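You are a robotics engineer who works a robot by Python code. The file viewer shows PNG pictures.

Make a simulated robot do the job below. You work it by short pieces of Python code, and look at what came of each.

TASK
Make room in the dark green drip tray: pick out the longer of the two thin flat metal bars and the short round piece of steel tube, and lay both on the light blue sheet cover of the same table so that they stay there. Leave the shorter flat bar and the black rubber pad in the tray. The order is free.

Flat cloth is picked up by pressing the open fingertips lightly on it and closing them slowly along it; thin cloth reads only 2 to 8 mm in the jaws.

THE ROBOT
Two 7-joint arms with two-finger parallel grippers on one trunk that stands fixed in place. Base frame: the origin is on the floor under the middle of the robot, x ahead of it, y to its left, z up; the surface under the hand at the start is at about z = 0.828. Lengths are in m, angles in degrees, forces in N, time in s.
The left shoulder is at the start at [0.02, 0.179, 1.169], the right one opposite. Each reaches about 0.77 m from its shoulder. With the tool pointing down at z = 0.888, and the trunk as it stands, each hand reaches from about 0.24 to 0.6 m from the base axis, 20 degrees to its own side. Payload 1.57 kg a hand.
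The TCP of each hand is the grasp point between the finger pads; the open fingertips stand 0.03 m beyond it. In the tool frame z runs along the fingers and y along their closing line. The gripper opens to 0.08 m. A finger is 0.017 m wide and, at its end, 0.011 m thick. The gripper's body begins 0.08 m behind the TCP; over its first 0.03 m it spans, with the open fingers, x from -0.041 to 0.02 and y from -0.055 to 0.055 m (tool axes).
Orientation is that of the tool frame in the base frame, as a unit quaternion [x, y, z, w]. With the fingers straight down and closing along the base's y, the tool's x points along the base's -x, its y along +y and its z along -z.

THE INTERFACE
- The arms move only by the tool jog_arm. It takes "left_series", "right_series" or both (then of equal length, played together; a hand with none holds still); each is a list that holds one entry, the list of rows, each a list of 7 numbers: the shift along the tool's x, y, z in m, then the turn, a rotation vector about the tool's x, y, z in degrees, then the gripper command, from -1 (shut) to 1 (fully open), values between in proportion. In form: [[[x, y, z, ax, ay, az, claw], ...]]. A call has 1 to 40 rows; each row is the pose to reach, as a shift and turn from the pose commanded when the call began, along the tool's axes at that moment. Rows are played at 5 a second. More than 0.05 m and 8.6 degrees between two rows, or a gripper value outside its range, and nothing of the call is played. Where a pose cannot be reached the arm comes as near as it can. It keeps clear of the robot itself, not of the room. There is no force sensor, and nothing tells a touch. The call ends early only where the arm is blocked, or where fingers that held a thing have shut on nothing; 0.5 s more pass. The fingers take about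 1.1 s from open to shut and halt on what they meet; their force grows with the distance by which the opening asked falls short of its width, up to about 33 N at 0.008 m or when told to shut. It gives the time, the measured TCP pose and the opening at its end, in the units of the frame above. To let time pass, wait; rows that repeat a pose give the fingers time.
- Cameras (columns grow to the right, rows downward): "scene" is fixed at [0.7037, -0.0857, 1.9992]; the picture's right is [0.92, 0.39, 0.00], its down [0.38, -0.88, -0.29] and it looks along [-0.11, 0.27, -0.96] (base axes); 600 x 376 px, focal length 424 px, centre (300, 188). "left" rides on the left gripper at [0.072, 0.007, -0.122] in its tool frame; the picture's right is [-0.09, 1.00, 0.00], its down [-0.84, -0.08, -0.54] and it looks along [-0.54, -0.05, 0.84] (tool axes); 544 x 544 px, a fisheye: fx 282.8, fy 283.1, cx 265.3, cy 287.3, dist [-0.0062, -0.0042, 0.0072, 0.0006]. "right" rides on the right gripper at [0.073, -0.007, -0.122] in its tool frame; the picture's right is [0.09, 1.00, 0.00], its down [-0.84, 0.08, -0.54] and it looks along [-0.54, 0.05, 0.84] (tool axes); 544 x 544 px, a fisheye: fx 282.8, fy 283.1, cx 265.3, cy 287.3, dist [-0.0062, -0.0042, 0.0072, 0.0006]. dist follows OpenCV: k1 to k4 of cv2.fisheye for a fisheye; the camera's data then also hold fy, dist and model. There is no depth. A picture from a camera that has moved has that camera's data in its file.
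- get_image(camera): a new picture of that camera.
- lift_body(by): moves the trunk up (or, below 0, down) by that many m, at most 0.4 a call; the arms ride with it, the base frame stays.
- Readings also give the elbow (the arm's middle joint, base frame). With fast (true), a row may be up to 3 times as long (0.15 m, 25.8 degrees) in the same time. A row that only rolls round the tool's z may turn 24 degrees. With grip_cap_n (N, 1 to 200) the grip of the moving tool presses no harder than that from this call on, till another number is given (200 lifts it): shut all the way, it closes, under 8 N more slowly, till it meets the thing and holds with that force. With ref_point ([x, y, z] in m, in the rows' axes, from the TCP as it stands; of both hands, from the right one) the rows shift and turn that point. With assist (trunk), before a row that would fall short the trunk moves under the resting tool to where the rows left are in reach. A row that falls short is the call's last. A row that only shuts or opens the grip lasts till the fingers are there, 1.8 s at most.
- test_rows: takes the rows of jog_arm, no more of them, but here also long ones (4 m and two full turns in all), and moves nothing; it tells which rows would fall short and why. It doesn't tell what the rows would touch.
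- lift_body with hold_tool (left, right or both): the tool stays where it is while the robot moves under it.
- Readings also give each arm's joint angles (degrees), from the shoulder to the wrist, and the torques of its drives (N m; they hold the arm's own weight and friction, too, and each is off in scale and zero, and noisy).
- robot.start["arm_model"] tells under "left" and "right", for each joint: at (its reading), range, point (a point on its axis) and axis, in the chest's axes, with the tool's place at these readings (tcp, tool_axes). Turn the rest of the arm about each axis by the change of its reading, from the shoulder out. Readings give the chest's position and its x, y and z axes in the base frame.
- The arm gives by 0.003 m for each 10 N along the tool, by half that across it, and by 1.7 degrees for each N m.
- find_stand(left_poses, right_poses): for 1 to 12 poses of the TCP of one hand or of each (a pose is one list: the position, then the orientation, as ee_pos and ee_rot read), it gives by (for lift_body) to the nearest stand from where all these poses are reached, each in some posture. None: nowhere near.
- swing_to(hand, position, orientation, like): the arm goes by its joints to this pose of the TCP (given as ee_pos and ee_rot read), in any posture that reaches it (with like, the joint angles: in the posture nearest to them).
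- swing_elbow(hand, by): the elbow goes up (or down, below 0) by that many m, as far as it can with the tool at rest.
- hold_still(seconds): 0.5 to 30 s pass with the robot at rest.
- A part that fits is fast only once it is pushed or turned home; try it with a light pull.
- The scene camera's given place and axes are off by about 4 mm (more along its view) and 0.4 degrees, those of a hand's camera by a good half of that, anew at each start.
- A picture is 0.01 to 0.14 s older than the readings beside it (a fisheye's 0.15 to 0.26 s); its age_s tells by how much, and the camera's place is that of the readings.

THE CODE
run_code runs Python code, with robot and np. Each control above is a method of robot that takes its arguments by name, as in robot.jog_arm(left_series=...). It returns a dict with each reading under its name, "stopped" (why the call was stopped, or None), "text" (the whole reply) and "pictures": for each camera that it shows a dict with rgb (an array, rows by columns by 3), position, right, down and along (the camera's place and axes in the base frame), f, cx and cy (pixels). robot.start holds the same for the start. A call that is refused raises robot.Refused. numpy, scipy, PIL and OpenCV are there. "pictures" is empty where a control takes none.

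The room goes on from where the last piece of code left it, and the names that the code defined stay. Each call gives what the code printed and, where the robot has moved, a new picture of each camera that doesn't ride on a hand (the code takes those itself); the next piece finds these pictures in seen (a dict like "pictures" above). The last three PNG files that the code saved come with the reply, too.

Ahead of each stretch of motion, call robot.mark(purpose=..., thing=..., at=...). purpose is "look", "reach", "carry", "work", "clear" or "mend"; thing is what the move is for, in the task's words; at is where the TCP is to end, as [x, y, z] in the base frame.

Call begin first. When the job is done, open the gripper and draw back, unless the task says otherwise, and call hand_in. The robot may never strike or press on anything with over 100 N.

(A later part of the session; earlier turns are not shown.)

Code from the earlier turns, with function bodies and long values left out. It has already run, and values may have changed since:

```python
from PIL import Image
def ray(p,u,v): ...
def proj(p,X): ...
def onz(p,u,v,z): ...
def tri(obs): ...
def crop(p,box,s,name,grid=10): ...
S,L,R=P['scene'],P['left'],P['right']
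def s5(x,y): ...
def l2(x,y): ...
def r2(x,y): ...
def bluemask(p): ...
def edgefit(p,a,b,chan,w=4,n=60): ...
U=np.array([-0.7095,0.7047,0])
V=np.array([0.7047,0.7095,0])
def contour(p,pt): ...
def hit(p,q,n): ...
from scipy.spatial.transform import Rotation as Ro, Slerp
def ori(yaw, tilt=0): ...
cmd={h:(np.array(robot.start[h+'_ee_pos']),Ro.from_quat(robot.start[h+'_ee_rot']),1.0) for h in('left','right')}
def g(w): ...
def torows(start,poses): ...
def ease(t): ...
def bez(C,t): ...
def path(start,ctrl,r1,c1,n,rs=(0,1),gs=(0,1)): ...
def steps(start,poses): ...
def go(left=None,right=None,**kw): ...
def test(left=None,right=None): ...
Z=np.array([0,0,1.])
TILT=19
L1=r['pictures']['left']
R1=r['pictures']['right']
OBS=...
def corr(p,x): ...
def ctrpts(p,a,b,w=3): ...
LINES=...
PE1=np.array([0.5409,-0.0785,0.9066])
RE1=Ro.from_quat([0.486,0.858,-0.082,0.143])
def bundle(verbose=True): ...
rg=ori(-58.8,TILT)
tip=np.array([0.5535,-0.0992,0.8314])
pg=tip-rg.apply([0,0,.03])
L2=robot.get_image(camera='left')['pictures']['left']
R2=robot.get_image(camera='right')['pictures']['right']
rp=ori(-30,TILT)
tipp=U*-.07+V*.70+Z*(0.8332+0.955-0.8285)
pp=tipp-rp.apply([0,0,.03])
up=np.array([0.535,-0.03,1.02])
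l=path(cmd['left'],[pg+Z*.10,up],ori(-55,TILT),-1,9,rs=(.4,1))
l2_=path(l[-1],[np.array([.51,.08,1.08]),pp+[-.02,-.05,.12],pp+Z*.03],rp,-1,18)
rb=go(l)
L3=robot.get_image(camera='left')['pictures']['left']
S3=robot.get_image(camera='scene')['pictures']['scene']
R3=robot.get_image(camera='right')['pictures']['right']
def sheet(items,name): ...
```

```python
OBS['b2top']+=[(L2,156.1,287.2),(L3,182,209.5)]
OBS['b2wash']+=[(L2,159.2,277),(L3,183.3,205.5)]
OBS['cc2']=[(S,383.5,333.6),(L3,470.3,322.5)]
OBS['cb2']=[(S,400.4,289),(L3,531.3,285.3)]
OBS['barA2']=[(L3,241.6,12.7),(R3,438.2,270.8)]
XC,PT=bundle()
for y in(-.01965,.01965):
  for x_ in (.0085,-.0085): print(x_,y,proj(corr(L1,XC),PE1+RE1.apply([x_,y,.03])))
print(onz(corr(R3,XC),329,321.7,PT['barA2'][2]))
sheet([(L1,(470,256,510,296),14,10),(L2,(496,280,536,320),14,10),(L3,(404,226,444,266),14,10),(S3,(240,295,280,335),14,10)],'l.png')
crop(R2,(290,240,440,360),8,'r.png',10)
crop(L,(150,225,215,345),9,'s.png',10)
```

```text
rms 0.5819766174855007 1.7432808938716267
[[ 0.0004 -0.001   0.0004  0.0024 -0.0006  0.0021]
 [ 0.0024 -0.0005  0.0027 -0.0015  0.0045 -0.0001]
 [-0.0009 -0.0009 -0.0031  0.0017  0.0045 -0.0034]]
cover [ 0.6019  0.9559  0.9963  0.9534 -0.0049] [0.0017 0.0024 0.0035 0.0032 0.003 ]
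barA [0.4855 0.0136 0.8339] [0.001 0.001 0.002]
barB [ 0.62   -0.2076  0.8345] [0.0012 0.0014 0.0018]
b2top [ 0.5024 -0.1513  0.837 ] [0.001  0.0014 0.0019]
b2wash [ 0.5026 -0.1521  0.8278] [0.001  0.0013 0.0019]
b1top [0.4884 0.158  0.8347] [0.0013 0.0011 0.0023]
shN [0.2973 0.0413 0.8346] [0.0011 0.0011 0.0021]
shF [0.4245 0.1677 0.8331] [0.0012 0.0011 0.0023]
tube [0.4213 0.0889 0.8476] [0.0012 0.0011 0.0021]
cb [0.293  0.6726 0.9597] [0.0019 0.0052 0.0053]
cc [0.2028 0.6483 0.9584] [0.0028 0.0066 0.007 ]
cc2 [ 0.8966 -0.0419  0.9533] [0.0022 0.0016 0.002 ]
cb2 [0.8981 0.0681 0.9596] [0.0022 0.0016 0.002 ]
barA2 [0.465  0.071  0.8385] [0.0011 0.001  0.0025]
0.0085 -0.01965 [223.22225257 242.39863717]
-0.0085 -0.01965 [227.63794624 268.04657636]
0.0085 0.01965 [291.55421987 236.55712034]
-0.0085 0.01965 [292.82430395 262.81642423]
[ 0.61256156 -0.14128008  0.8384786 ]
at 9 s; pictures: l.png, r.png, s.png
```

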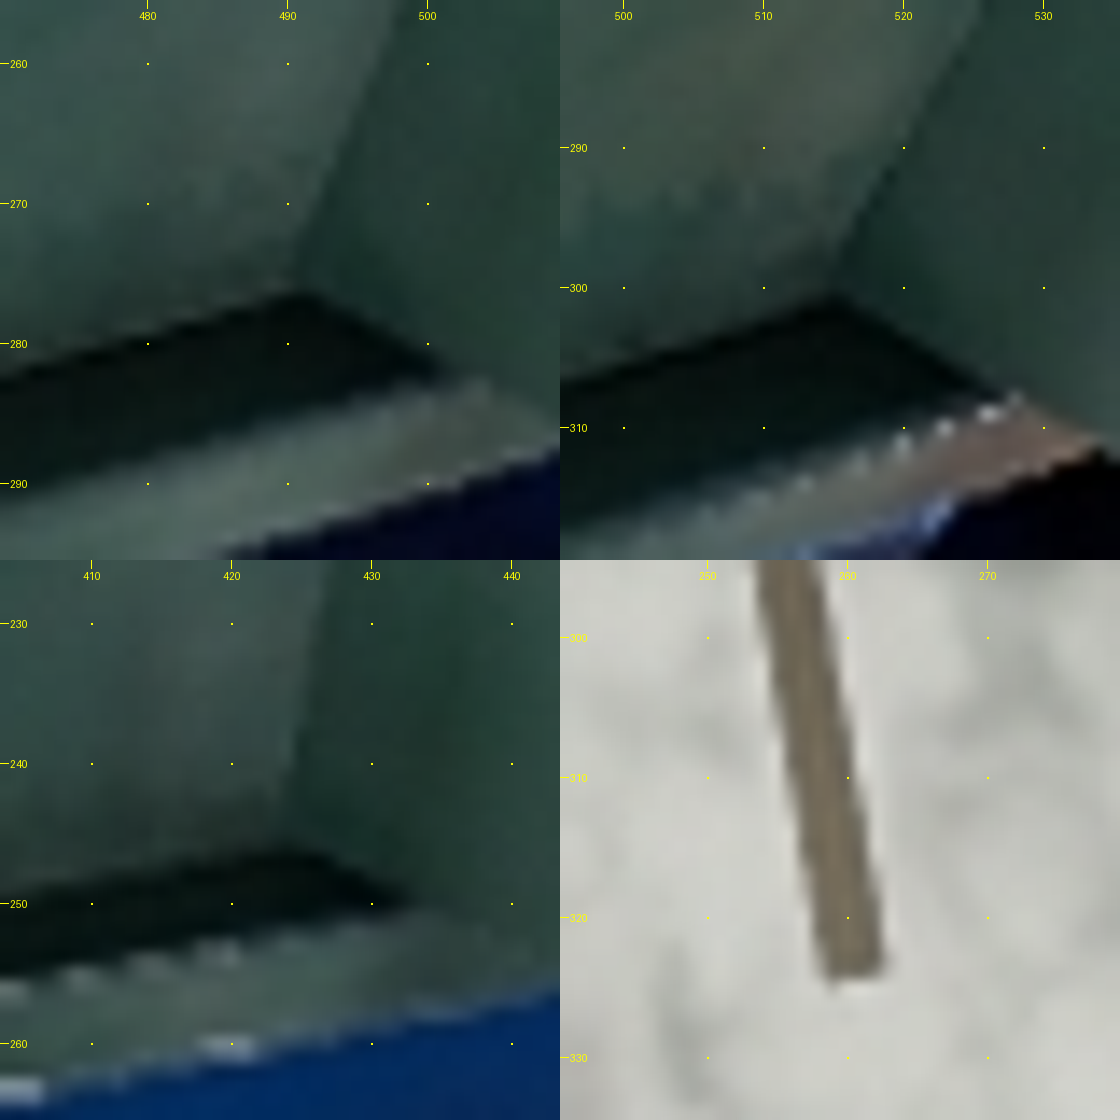

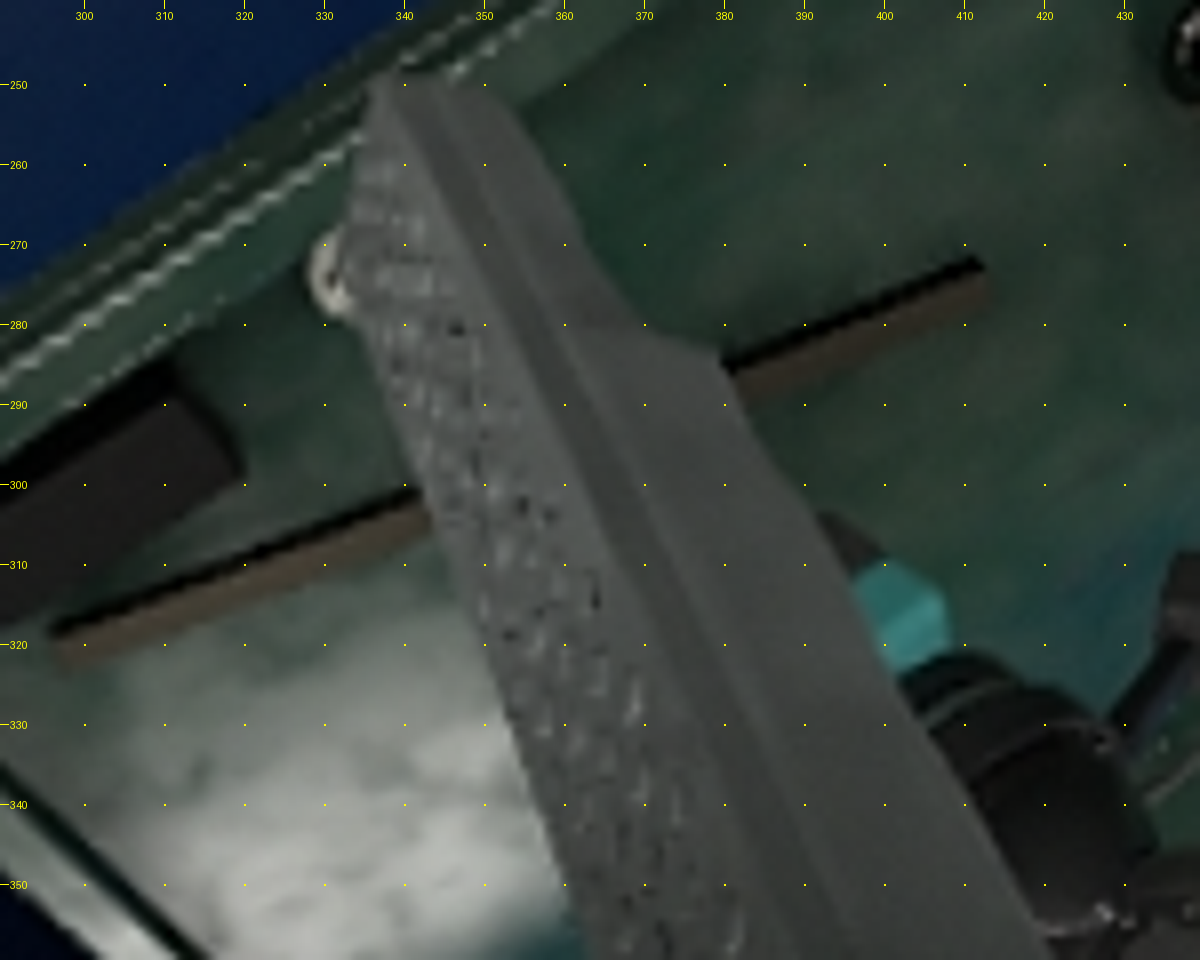

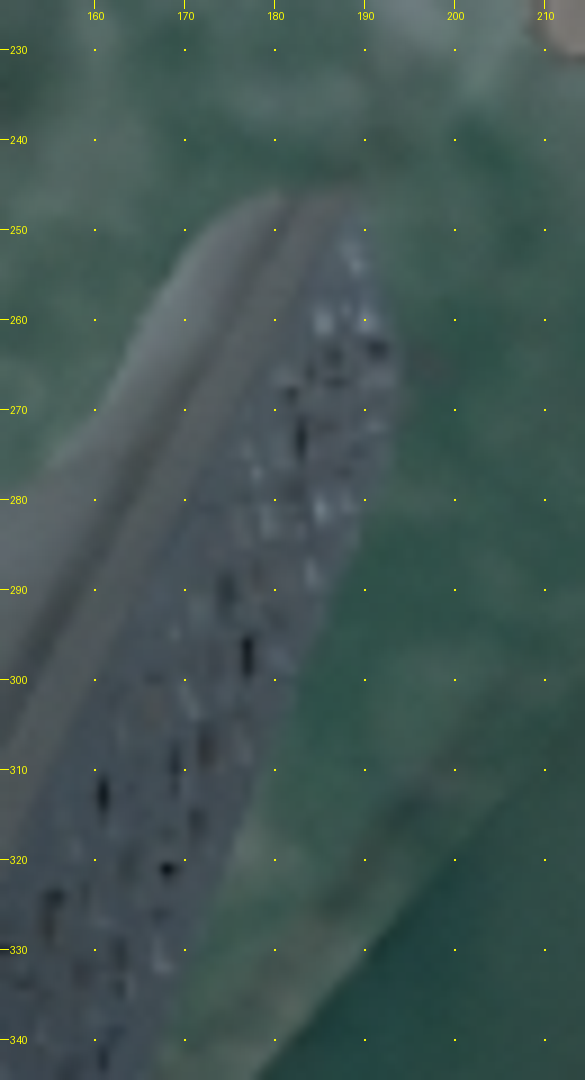

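```python
OBS['barB2']=[(S3,260.4,324.4),(R3,329,321.7)]
OBS['fl']=[(L1,490.4,276),(L2,514.4,300.3),(L3,423.5,245.7)]
XC,PT=bundle()
zt=.8335
a=onz(corr(L3,XC),241.6,12.7,zt);m_=onz(corr(L3,XC),265.2,234,zt)
print(a,onz(corr(R3,XC),438.2,270.8,zt),m_,onz(corr(S3,XC),260.4,324.4,zt),onz(corr(R3,XC),329,321.7,zt))
d=(m_-a)/np.linalg.norm(m_-a);yaw2=np.degrees(np.arctan2(d[1],d[0]));c2=a+d*.1295;print(yaw2,c2,(PT['barA2']+PT['barB2'])/2)
for tilt in (4,6,8):
    rg=ori(yaw2,tilt);pg=np.r_[c2[:2],.826]-rg.apply([0,0,.03])
    rp=ori(-25,tilt); pp=U*.09+V*.69+Z*.953-rp.apply([0,0,.03])
    print(tilt,[np.linalg.norm(p-r.apply([0,0,.21])-[.02,.179,1.167]) for p,r in((pg,rg),(pp,rp))])
    test([(pg+Z*.05,rg,0),(pg,rg,0),(pg+[-.02,.04,.17],rg,0),(pp+Z*.06,rp,0),(pp,rp,0)])
```

```text
rms 0.6034575353333846 1.8314339656845686
[[ 0.0003 -0.0008  0.0013  0.0027 -0.0008  0.0021]
 [ 0.0022 -0.0003  0.0026 -0.001   0.0046 -0.0001]
 [-0.001  -0.0009 -0.0033  0.0018  0.0046 -0.0032]]
cover [ 0.6016  0.9562  0.9956  0.9539 -0.0051] [0.0017 0.0024 0.0035 0.0031 0.003 ]
barA [0.4853 0.0136 0.8342] [0.001 0.001 0.002]
barB [ 0.6197 -0.2075  0.8347] [0.0012 0.0014 0.0018]
b2top [ 0.5022 -0.1513  0.8372] [0.001  0.0014 0.0019]
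b2wash [ 0.5024 -0.152   0.8281] [0.001  0.0013 0.0019]
b1top [0.4882 0.158  0.835 ] [0.0013 0.0011 0.0023]
shN [0.2972 0.0413 0.8349] [0.0011 0.0011 0.0021]
shF [0.4243 0.1677 0.8334] [0.0012 0.0011 0.0023]
tube [0.4212 0.0888 0.8479] [0.0011 0.0011 0.0021]
cb [0.293  0.672  0.9602] [0.0019 0.0052 0.0052]
cc [0.2028 0.6477 0.959 ] [0.0028 0.0066 0.007 ]
cc2 [ 0.896  -0.0418  0.9536] [0.0021 0.0016 0.002 ]
cb2 [0.8974 0.068  0.9599] [0.0022 0.0016 0.002 ]
barA2 [0.4649 0.071  0.8387] [0.0011 0.001  0.0024]
barB2 [ 0.6137 -0.1416  0.8373] [0.0017 0.0015 0.0027]
fl [ 0.8331 -0.0394  0.8302] [0.0032 0.0015 0.0021]
[0.4642029 0.0714216 0.8335   ] [0.46841441 0.07451247 0.8335    ] [ 0.61210691 -0.1440313   0.8335    ] [ 0.61387272 -0.14263956  0.8335    ] [ 0.61654347 -0.13940098  0.8335    ]
-55.531198338992205 [ 0.53749439 -0.03534266  0.8335    ] [ 0.53929569 -0.03531175  0.83799604]
4 [np.float64(0.5555353812612692), np.float64(0.5438593605010926)]
every row is in reach
6 [np.float64(0.5488895708108661), np.float64(0.5409682065625709)]
every row is in reach
8 [np.float64(0.5423716383384066), np.float64(0.5381888994158249)]
every row is in reach
at 9 s; pictures: scene
```

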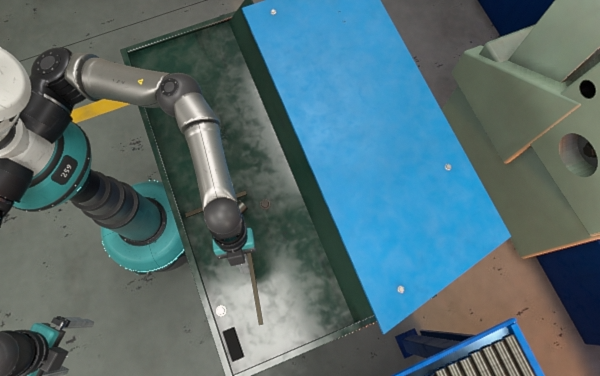

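```python
TILT=5
rg=ori(-55.4,TILT);tip=np.array([0.5375,-0.0358,0.8262]);pg=tip-rg.apply([0,0,.03])
robot.mark(purpose='mend',thing='the longer thin flat metal bar',at=[float(x) for x in pg])
l=path(cmd['left'],[pg+Z*.08,pg],rg,g(.03),12,rs=(0,.7),gs=(0,.3))
print(steps(cmd['left'],l))
rb=go(l)
L4=robot.get_image(camera='left')['pictures']['left'];L4['cam']='L'
crop(L4,(0,0,544,544),2,'l.png',40)
crop(L4,(200,190,320,290),9,'s.png',10)
```

```text
(np.float64(0.020331319297269383), np.float64(2.513252279537976))
clock: 11.4
left_ee_pos: [0.5371, -0.0332, 0.8588]
left_ee_rot: [0.464, 0.885, -0.021, 0.04]
left_opening: 0.0307
left_joint angles: [82.6, -5.5, -103.4, 33.1, 98.2, -72.0, -16.9]
left_joint torques: [13.51, -1.39, 2.67, -0.48, 0.04, 0.36, 0.06]
left_elbow: [0.3054, 0.1248, 1.1258]
right_ee_pos: [0.3285, -0.3008, 1.1601]
right_ee_rot: [-0.001, 1.0, -0.001, 0.0]
right_opening: 0.0799
right_joint angles: [127.1, 67.7, -95.1, 104.3, -68.0, 114.4, -139.3]
right_joint torques: [7.21, -5.12, 6.41, -3.34, 0.1, -0.06, 0.06]
right_elbow: [0.1308, -0.4388, 1.2458]
left joints allow a turn about the tool's z of: [150.0, -190.0]
trunk travel left (down, up): [-0.222, 0.348]
chest position: [0.0003, -0.0002, 1.1677]
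chest axes: [[1.0, 0.0, 0.0007], [0.0, 1.0, -0.0001], [-0.0007, 0.0001, 1.0]]
left err [0.0011 0.0004 0.0027] [-0.15 -0.1   0.06]
right err [-0.0015 -0.0008  0.0001] [0. 0. 0.]
at 11 s; pictures: scene, l.png, s.png
```

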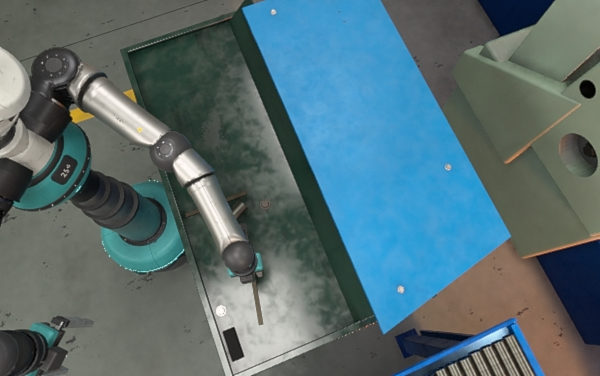

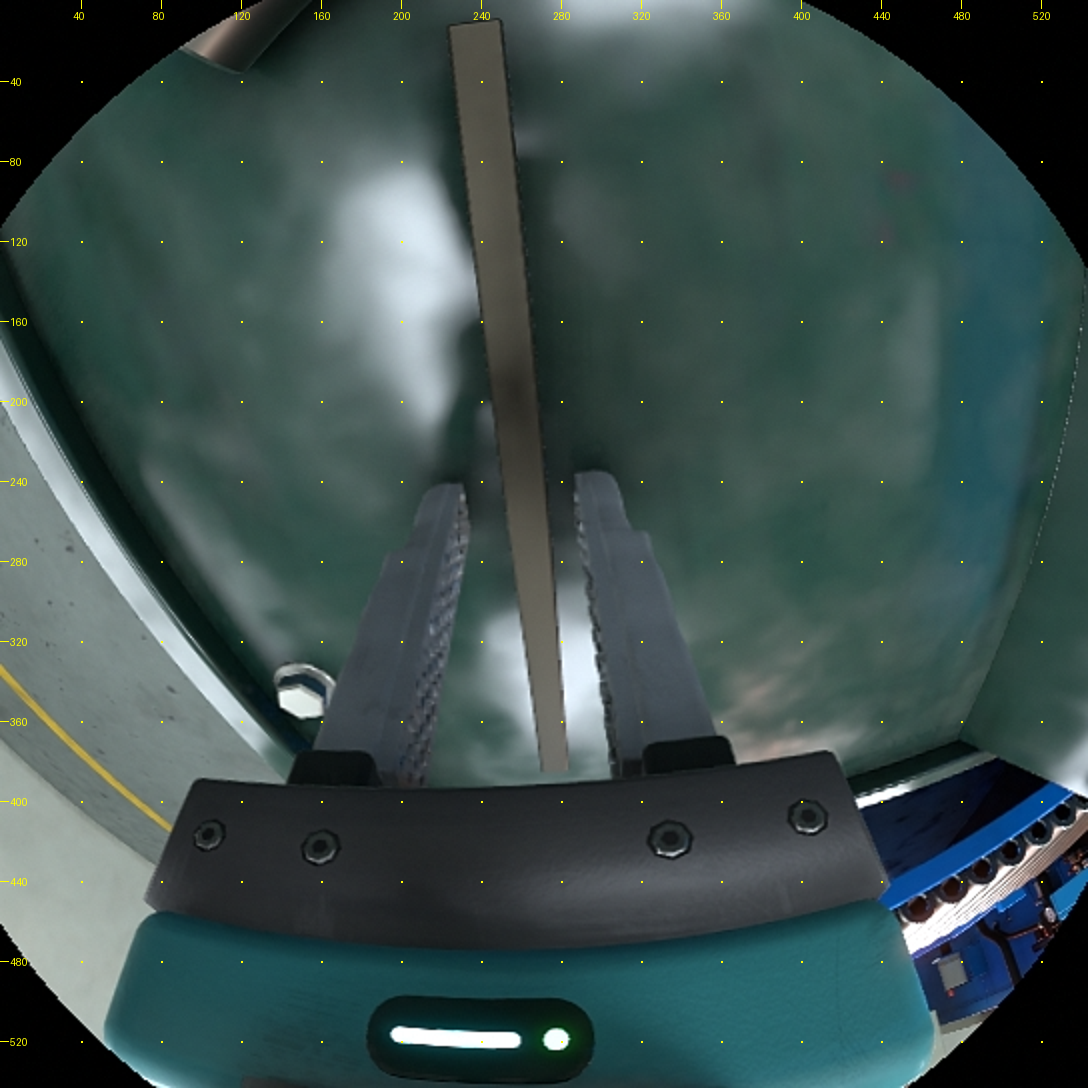

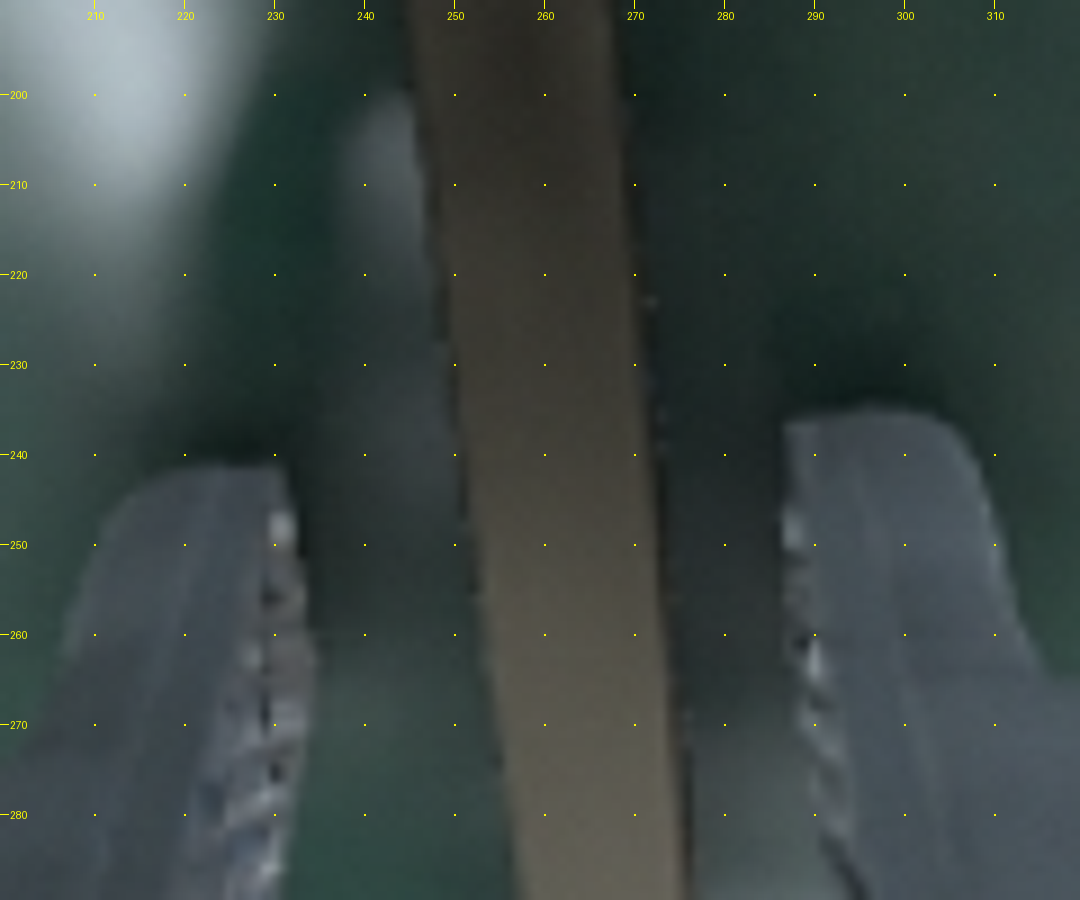

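```python
pe=np.array(rb['left_ee_pos']);re=Ro.from_quat(rb['left_ee_rot'])
for z in(.833,.8345,.836):
    a=onz(corr(L4,XC),236.3,10.3,z);b=onz(corr(L4,XC),276.3,384.3,z);off=re.inv().apply((a+b)/2-pe)
    print(z,np.linalg.norm(a-b),off,np.degrees(np.arctan2(*(b-a)[1::-1])))
if abs(off[0])<.005:
    pg=pg+rg.apply([0,.0012,0])+Z*.0004
    rb=go([(pg,rg,g(.022)),(pg,rg,-1)])
    L5=robot.get_image(camera='left')['pictures']['left'];L5['cam']='L'
    crop(L5,(0,0,544,544),2,'l.png',40)
    crop(L5,(200,190,320,290),9,'s.png',10)
```

```text
0.833 0.2639397802733577 [-0.00149977  0.00048082  0.02604155] -55.45730875614781
0.8345 0.2610578571900225 [-0.00070342  0.00056171  0.02446325] -55.4573087561478
0.836 0.25817593410668754 [9.29283372e-05 6.42593831e-04 2.28849462e-02] -55.45730875614779
clock: 12.2
left_ee_pos: [0.5371, -0.0337, 0.8589]
left_ee_rot: [0.464, 0.884, -0.022, 0.041]
left_opening: 0.0114
left_joint angles: [82.7, -5.2, -103.4, 33.7, 98.1, -71.8, -16.7]
left_joint torques: [13.0, 0.06, 1.45, -0.63, -0.23, -0.19, 0.22]
left_elbow: [0.3051, 0.1258, 1.1256]
right_ee_pos: [0.3288, -0.301, 1.1598]
right_ee_rot: [-0.001, 1.0, -0.001, 0.0]
right_opening: 0.0799
right_joint angles: [127.1, 67.7, -95.1, 104.3, -68.0, 114.4, -139.3]
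right_joint torques: [7.52, -5.13, 6.05, -3.34, 0.07, -0.08, 0.09]
right_elbow: [0.1308, -0.4388, 1.2458]
left joints allow a turn about the tool's z of: [150.0, -190.0]
trunk travel left (down, up): [-0.222, 0.348]
chest position: [0.0006, -0.0003, 1.1677]
chest axes: [[1.0, 0.0, 0.0004], [0.0, 1.0, 0.0], [-0.0004, 0.0, 1.0]]
left err [ 0.0001 -0.0007  0.0024] [-0.3  -0.15  0.01]
right err [-0.0012 -0.001  -0.0002] [0. 0. 0.]
at 12 s; pictures: scene, l.png, s.png
```

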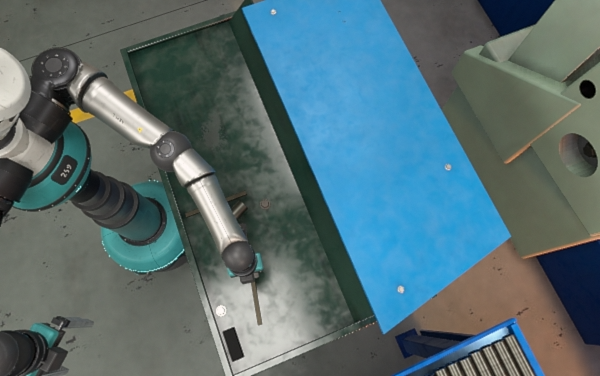

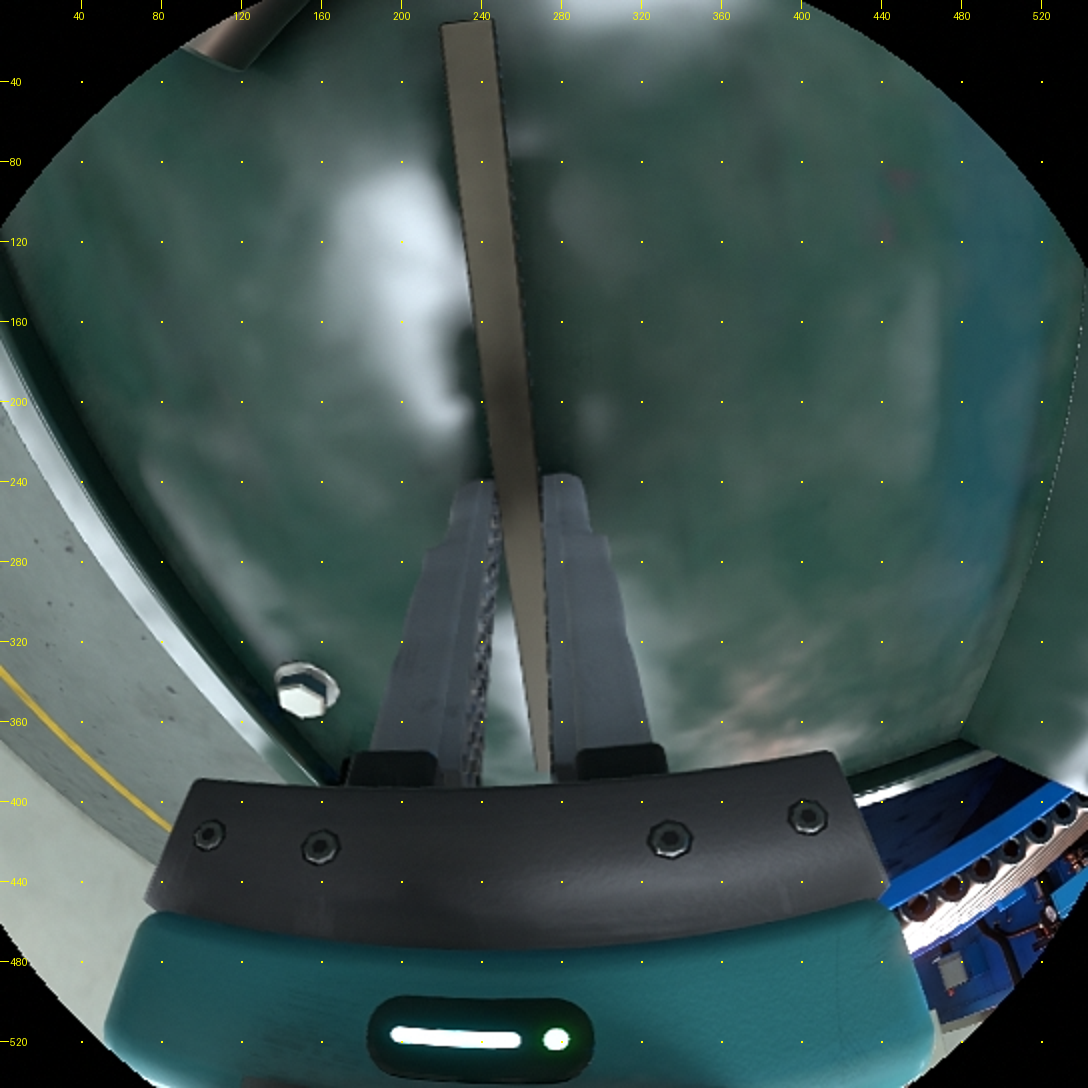

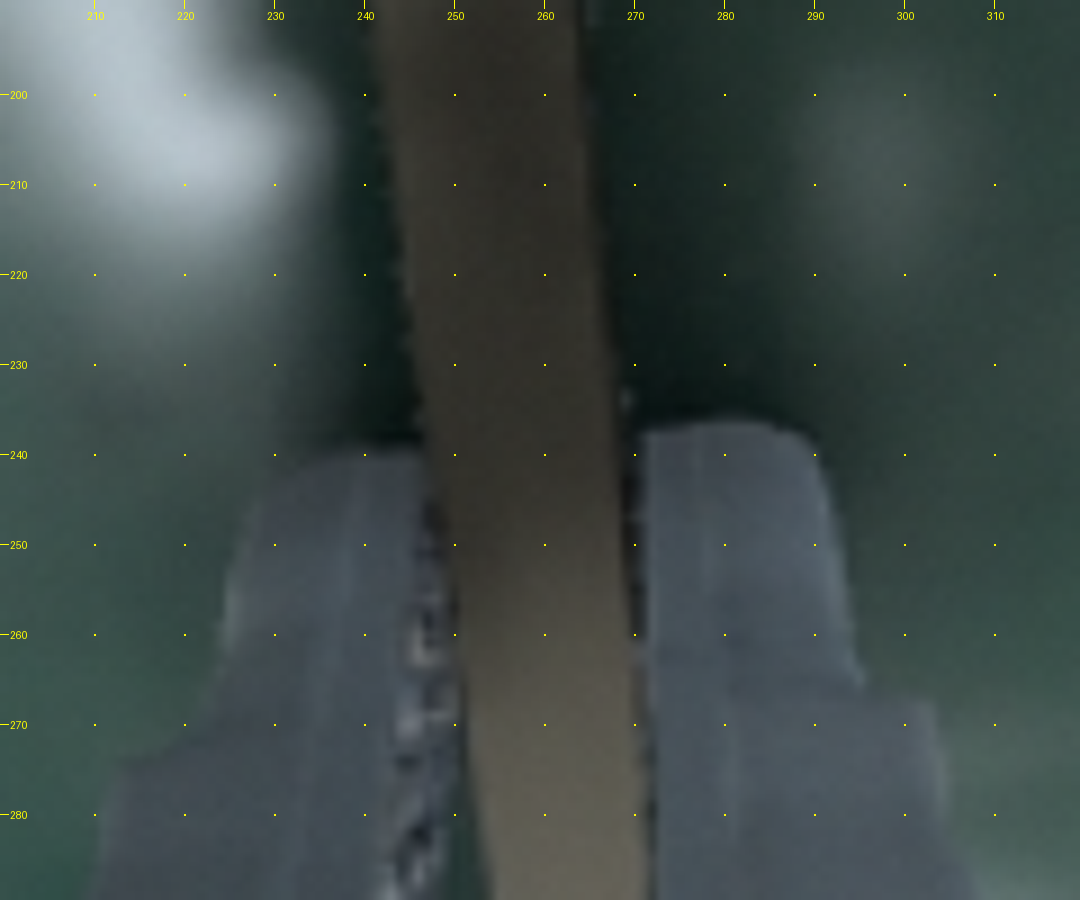

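```python
rp=ori(-25,TILT); pp=U*.09+V*.69+Z*(.829+.955-.8282)-rp.apply([0,0,.03])
robot.mark(purpose='carry',thing='the longer thin flat metal bar',at=[float(x) for x in pp])
rb=go(path(cmd['left'],[pg+Z*.035],rg,-1,5))
L6=robot.get_image(camera='left')['pictures']['left'];L6['cam']='L'
crop(L6,(0,0,544,544),2,'l.png',40)
sheet([(L5,(210,0,270,50),9,10),(L6,(210,0,270,50),9,10),(L5,(230,220,290,270),9,10),(L6,(230,220,290,270),9,10),(L5,(240,350,300,400),9,10),(L6,(240,350,300,400),9,10)],'s.png')
```

```text
clock: 13.7
left_ee_pos: [0.5368, -0.0327, 0.8926]
left_ee_rot: [0.463, 0.885, -0.021, 0.039]
left_opening: 0.0114
left_joint angles: [87.9, -3.3, -105.8, 38.5, 102.3, -73.7, -14.5]
left_joint torques: [17.06, 0.09, 3.56, -0.54, 0.01, -0.08, 0.18]
left_elbow: [0.3077, 0.1336, 1.1478]
right_ee_pos: [0.3293, -0.3017, 1.1606]
right_ee_rot: [-0.001, 1.0, -0.001, 0.0]
right_opening: 0.0799
right_joint angles: [127.2, 67.6, -95.1, 104.2, -67.9, 114.5, -139.3]
right_joint torques: [6.8, -4.92, 6.55, -3.12, 0.07, -0.06, 0.12]
right_elbow: [0.1308, -0.4388, 1.2458]
left joints allow a turn about the tool's z of: [150.0, -190.0]
trunk travel left (down, up): [-0.222, 0.348]
chest position: [0.0012, 0.001, 1.168]
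chest axes: [[1.0, 0.0, -0.0002], [0.0, 1.0, 0.0], [0.0002, 0.0, 1.0]]
left err [-0.0002  0.0003  0.0011] [-0.1   0.01  0.16]
right err [-0.0007 -0.0017  0.0006] [0. 0. 0.]
at 14 s; pictures: scene, l.png, s.png
```

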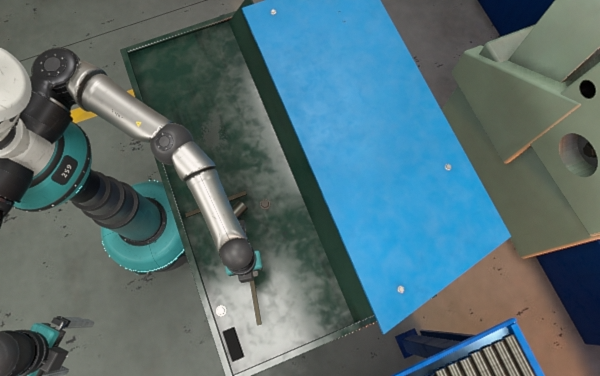

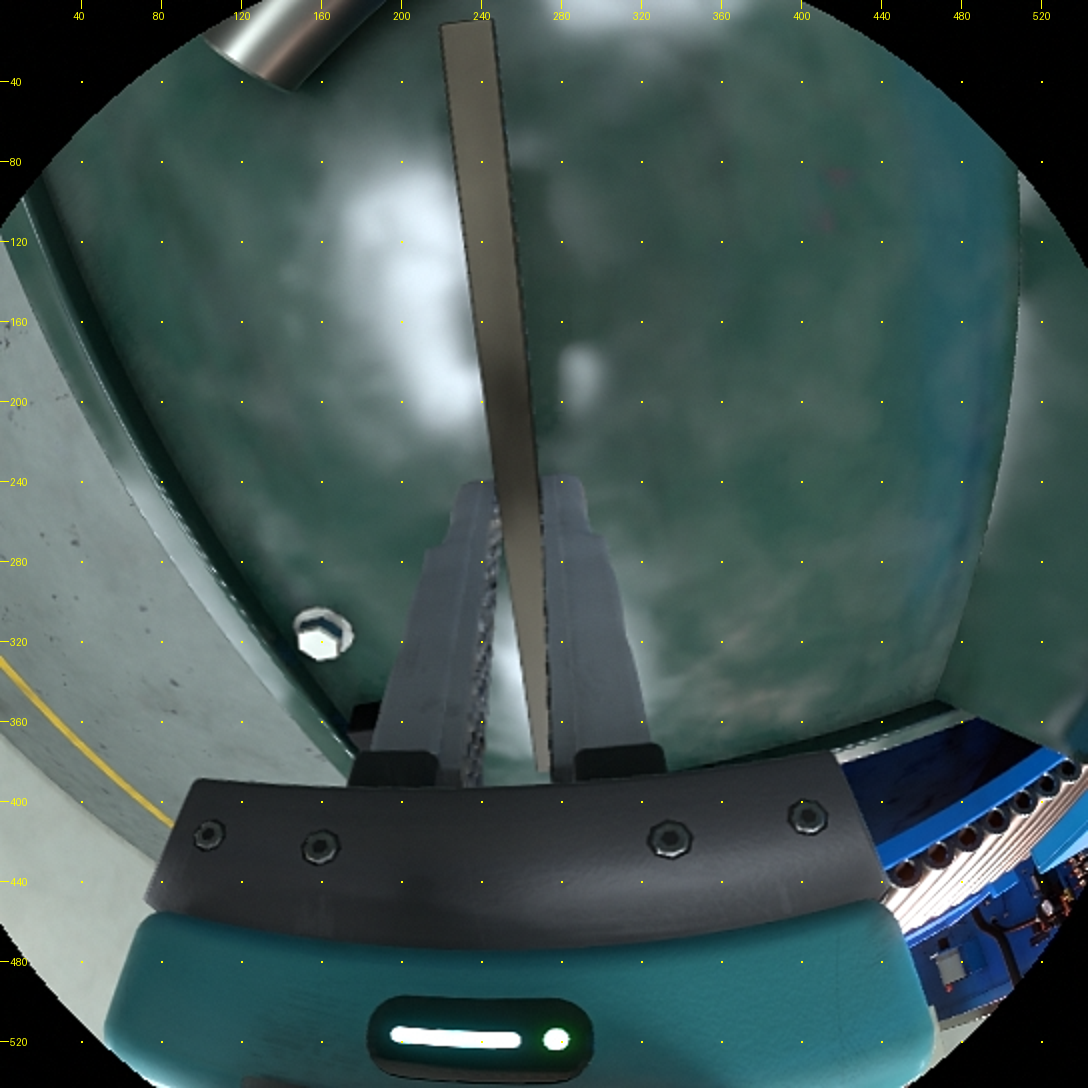

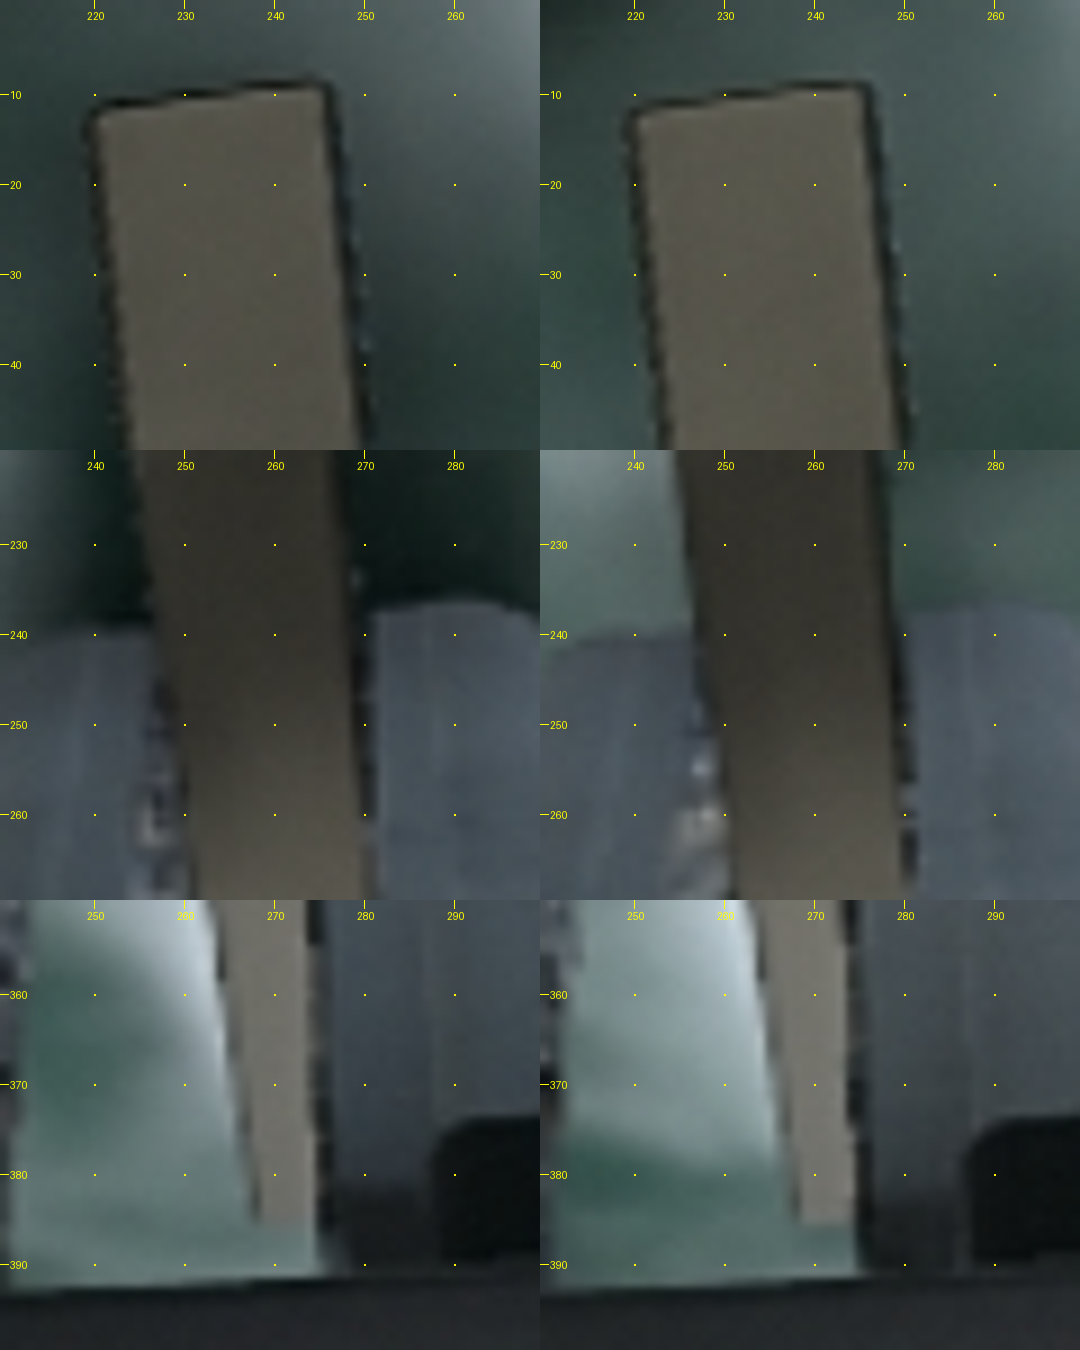

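```python
p0=cmd['left'][0]
l=path(cmd['left'],[p0+[-.01,.01,.22],np.array([.46,.25,1.06]),pp+[0,-.02,.12],pp+Z*.02],rp,-1,26,rs=(.15,.9))
cl=[]
for p,r,c in l:
    for s in(-.13,.13):
        e=p+r.apply([s*np.cos(np.radians(5)),0,.03-s*np.sin(np.radians(5))])
        if e@V>.54: cl.append((round(e@V,3),round(e[2],3)))
print(steps(cmd['left'],l),np.array(cl))
t=robot.test_rows(left_series=[torows(cmd['left'],l+[(pp,rp,-1)])])['text'];print(t)
if 'every row is in reach' in t and min(z for v,z in cl)>.972:
    rb=go(l)
    L7=robot.get_image(camera='left')['pictures']['left'];L7['cam']='L'
    crop(L7,(0,0,544,544),2,'l.png',40)
```

```text
(np.float64(0.04086344034948007), np.float64(2.3358581230297153)) [[0.559 1.042]
 [0.586 1.042]
 [0.541 1.042]
 [0.613 1.041]
 [0.559 1.041]
 [0.639 1.038]
 [0.575 1.038]
 [0.662 1.034]
 [0.591 1.034]
 [0.683 1.028]
 [0.606 1.028]
 [0.702 1.021]
 [0.619 1.021]
 [0.716 1.011]
 [0.63  1.011]
 [0.726 0.999]
 [0.638 0.999]
 [0.731 0.987]
 [0.643 0.987]
 [0.734 0.979]
 [0.645 0.979]
 [0.734 0.976]
 [0.646 0.976]]
every row is in reach
clock: 19.1
left_ee_pos: [0.4207, 0.5556, 1.0061]
left_ee_rot: [0.216, 0.975, -0.009, 0.044]
left_opening: 0.0114
left_joint angles: [104.9, 63.6, -106.9, 40.5, 100.8, -89.2, -48.9]
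left_joint torques: [10.9, -3.42, 3.68, -0.43, 0.07, -0.02, 0.17]
left_elbow: [0.1715, 0.4266, 1.1987]
right_ee_pos: [0.3292, -0.3016, 1.1606]
right_ee_rot: [-0.001, 1.0, -0.001, 0.0]
right_opening: 0.0799
right_joint angles: [127.1, 67.7, -95.1, 104.3, -68.0, 114.4, -139.3]
right_joint torques: [7.21, -5.71, 6.52, -2.98, 0.12, -0.1, 0.07]
right_elbow: [0.1308, -0.4388, 1.2458]
left joints allow a turn about the tool's z of: [120.0, -220.0]
trunk travel left (down, up): [-0.222, 0.348]
chest position: [-0.0004, 0.0014, 1.1693]
chest axes: [[1.0, 0.0, -0.0001], [0.0, 1.0, -0.0002], [0.0001, 0.0002, 1.0]]
left err [0.0007 0.0015 0.0004] [ 0.01 -0.17  0.02]
right err [-0.0008 -0.0016  0.0006] [0. 0. 0.]
at 19 s; pictures: scene, l.png
```

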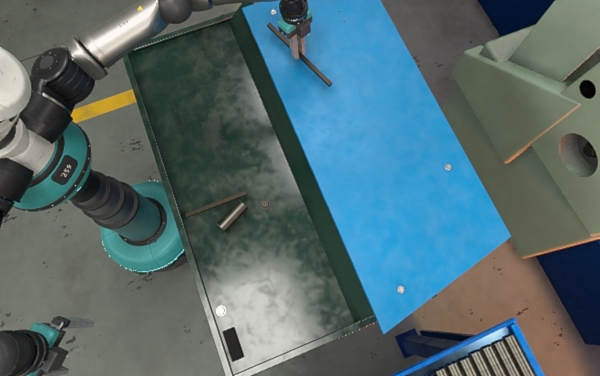

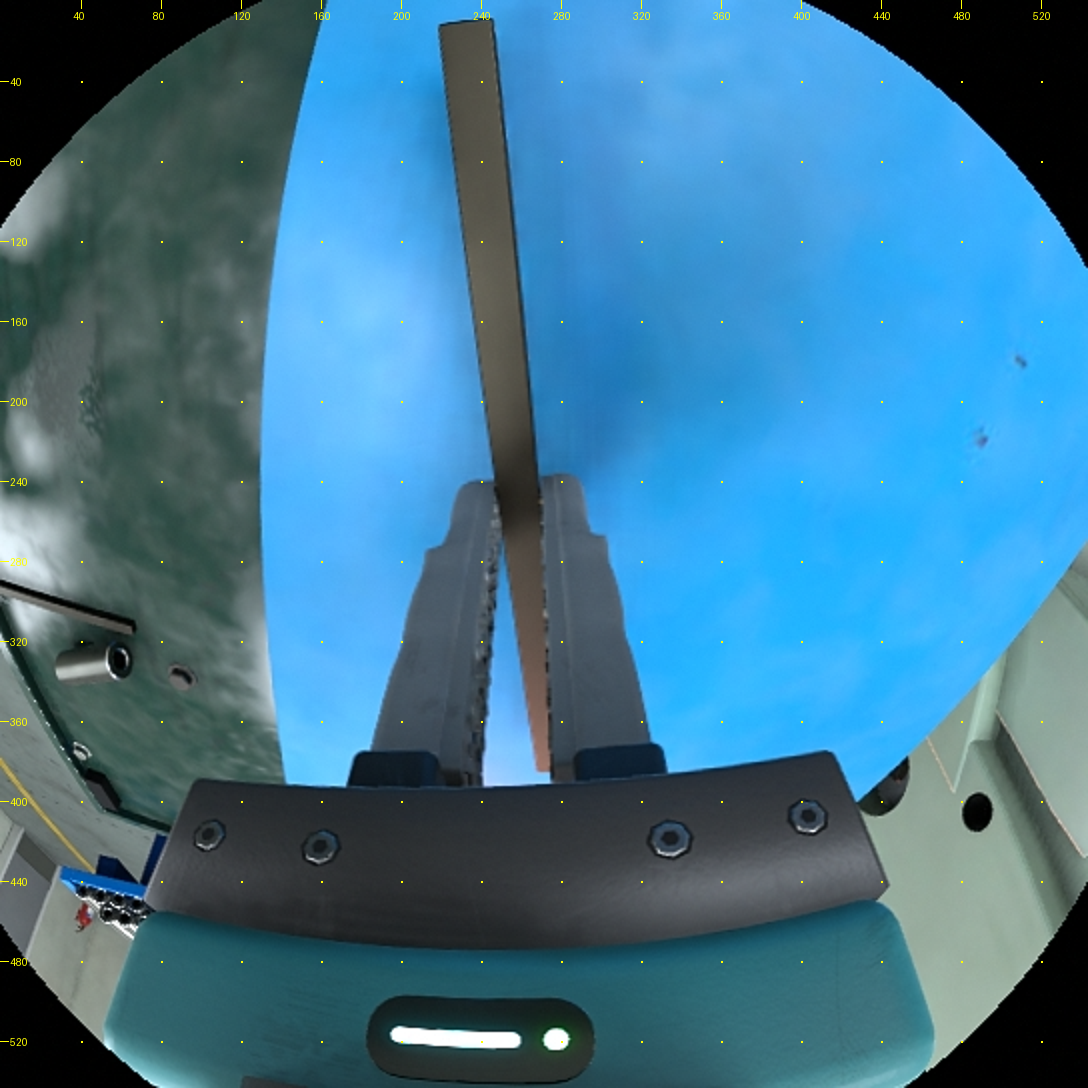

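```python
def dark(p,u,v,w=5):
    a=p['rgb'][v-w:v+w+1,u-w:u+w+1,2].astype(float);d=np.clip(np.median(a)-a-8,0,None);yy,xx=np.mgrid[-w:w+1,-w:w+1]
    return (p,u+(d*xx).sum()/d.sum(),v+(d*yy).sum()/d.sum())
OBS['m1']=[dark(L7,509,180),dark(L,518,230)];OBS['m2']=[dark(L7,490,219),dark(L,507,241)]
LINES['near']+=[(L7,q) for q in ctrpts(L7,(149,50),(141,90),4)]+[(L7,q) for q in ctrpts(L7,(129.5,210),(129.5,260),4)]+[(L7,q) for q in ctrpts(L7,(137,360),(141,385),4)]
LINES['far']+=[(L7,q) for q in ctrpts(L7,(530,289),(505,321),4)]+[(L7,q) for q in ctrpts(L7,(485,344),(462,368),4)]
OBS['b1top']+=[(L7,88.5,338.5)]
XC,PT=bundle()
```

```text
rms 0.6250512007889922 2.1130024447707267
[[ 0.001  -0.0011 -0.0008  0.0021 -0.0002  0.0013]
 [ 0.0038  0.0001  0.0032  0.0003  0.0033 -0.0034]
 [-0.0006 -0.0008 -0.0022  0.0016  0.0027 -0.0055]]
cover [ 0.6037  0.9521  1.0003  0.9482 -0.0031] [0.0008 0.0015 0.0028 0.0021 0.0022]
barA [0.4864 0.0133 0.8321] [0.0009 0.0009 0.0019]
barB [ 0.6214 -0.2081  0.8337] [0.0011 0.0013 0.0017]
b2top [ 0.5035 -0.1521  0.8365] [0.0009 0.0014 0.0019]
b2wash [ 0.5037 -0.1527  0.8274] [0.0009 0.0013 0.0018]
b1top [0.4893 0.1582 0.8315] [0.001  0.0011 0.0017]
shN [0.2978 0.0404 0.8331] [0.001 0.001 0.002]
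shF [0.4251 0.1676 0.8307] [0.0011 0.0011 0.0021]
tube [0.422  0.0885 0.8456] [0.0011 0.001  0.002 ]
cb [0.2922 0.6757 0.9559] [0.0017 0.005  0.0051]
cc [0.2012 0.6516 0.9542] [0.0028 0.0064 0.0069]
cc2 [ 0.8986 -0.0417  0.9516] [0.0019 0.0015 0.0019]
cb2 [0.9    0.0685 0.9579] [0.0019 0.0015 0.0018]
barA2 [0.4655 0.071  0.8362] [0.001  0.001  0.0023]
barB2 [ 0.6153 -0.1419  0.8351] [0.0016 0.0014 0.0027]
fl [ 0.8334 -0.0389  0.8294] [0.0031 0.0014 0.0021]
m1 [0.4673 0.7442 0.9585] [0.0026 0.0032 0.0036]
m2 [0.4935 0.7201 0.9578] [0.0024 0.0021 0.0029]
at 19 s; pictures: none, as the robot has not moved
```

```python
pp[2]=0.9505+(0.8589-0.8282)
rb=go(path(cmd['left'],[pp],rp,-1,5))
```

```text
clock: 20.3
left_ee_pos: [0.4202, 0.5544, 0.9858]
left_ee_rot: [0.216, 0.975, -0.009, 0.044]
left_opening: 0.0114
left_joint angles: [101.8, 64.9, -106.3, 42.7, 101.3, -86.3, -48.0]
left_joint torques: [7.36, -2.21, 2.86, 0.82, 0.31, -0.1, 0.21]
left_elbow: [0.1698, 0.4312, 1.1911]
right_ee_pos: [0.3284, -0.2998, 1.1596]
right_ee_rot: [-0.001, 1.0, -0.001, 0.0]
right_opening: 0.0799
right_joint angles: [127.1, 67.7, -95.1, 104.3, -68.0, 114.4, -139.3]
right_joint torques: [7.01, -5.01, 6.14, -2.86, 0.1, -0.13, 0.08]
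right_elbow: [0.1308, -0.4388, 1.2458]
left joints allow a turn about the tool's z of: [120.0, -220.0]
trunk travel left (down, up): [-0.222, 0.348]
chest position: [-0.0006, -0.0003, 1.1689]
chest axes: [[1.0, 0.0, 0.0004], [0.0, 1.0, 0.0004], [-0.0004, -0.0004, 1.0]]
left err [0.0002 0.0003 0.0046] [ 0.01 -0.17  0.02]
right err [-0.0016  0.0002 -0.0004] [0. 0. 0.]
at 20 s; pictures: scene
```

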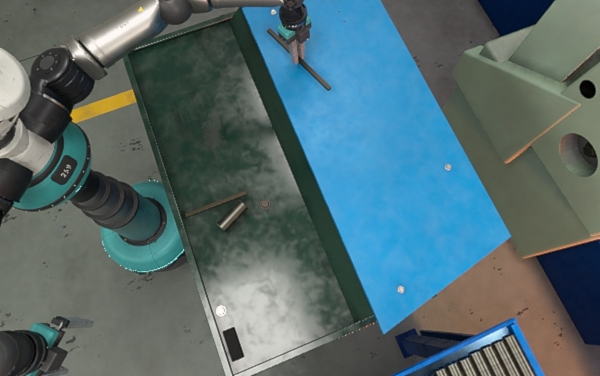

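```python
C_=lambda p:corr(p,XC)
def co(o):return (C_(o[0]),o[1],o[2])
tn=tri([co(s5(356,387)),co((R1,441.5,245.7)),co((R,323.5,186.3)),co((L,149,194.8))])
tf=tri([co(s5(468,274)),co((L7,58.5,329.5)),co((L,194.6,202.2)),co((R,370.3,211))])
print(tn,tf);d=tf[0]-tn[0];tc=(tn[0]+tf[0])/2;yawt=np.degrees(np.arctan2(d[1],d[0]));print(tc,np.linalg.norm(d),yawt)
TT=20
rgt=ori(yawt,TT);pgt=np.r_[tc[:2],.845]-rgt.apply([0,0,.018]);pret=pgt-rgt.apply([0,0,.06])
rpt=ori(45,TT);ppt=U*-.115+V*.70+Z*(.845+.127)-rpt.apply([0,0,.018])
print(pgt,ppt,np.linalg.norm(ppt-rpt.apply([0,0,.21])-[.02,.179,1.167]))
rel=[(pp+Z*.004,rp,g(.012)),(pp+Z*.005,rp,g(.024)),(pp+Z*.006,rp,g(.036))]
rel+=[(pp+Z*.012,rp,g(.04)),(pp+Z*.028,rp,g(.045)),(pp+Z*.05,rp,g(.05))]
l=path(rel[-1],[pp+[-.02,-.05,.14],np.array([.39,.25,1.10]),pret-rgt.apply([0,0,.13]),pret],rgt,g(.058),21,rs=(0,.92),gs=(0,.3))
print(steps(cmd['left'],rel+l));test(rel+l+[(pgt,rgt,0),(pgt+Z*.18,rgt,0),(ppt+Z*.05,rpt,0),(ppt,rpt,0)])
print([(round(p@V,2),round(p[2],3)) for p,_,_ in l])
```

```text
(array([0.4078, 0.0468, 0.8457]), [0.0011, 0.0005, 0.0002, 0.0009]) (array([0.4364, 0.1323, 0.8446]), [0.0014, 0.0008, 0.0014, 0.0021])
[0.4221  0.08955 0.84515] 0.09016329630176573 71.5047610069278
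[0.42014704 0.08371161 0.86191447] [0.57052929 0.41125629 0.98891447] 0.5320183075721674
(np.float64(0.04240325284314974), np.float64(7.551479362392673))
every row is in reach
[(np.float64(0.69), np.float64(1.034)), (np.float64(0.68), np.float64(1.043)), (np.float64(0.67), np.float64(1.055)), (np.float64(0.65), np.float64(1.066)), (np.float64(0.63), np.float64(1.076)), (np.float64(0.61), np.float64(1.082)), (np.float64(0.58), np.float64(1.086)), (np.float64(0.55), np.float64(1.087)), (np.float64(0.52), np.float64(1.085)), (np.float64(0.49), np.float64(1.08)), (np.float64(0.46), np.float64(1.073)), (np.float64(0.43), np.float64(1.063)), (np.float64(0.4), np.float64(1.051)), (np.float64(0.38), np.float64(1.036)), (np.float64(0.36), np.float64(1.017)), (np.float64(0.34), np.float64(0.996)), (np.float64(0.33), np.float64(0.973)), (np.float64(0.33), np.float64(0.95)), (np.float64(0.33), np.float64(0.933)), (np.float64(0.34), np.float64(0.922)), (np.float64(0.34), np.float64(0.918))]
at 20 s; pictures: scene
```

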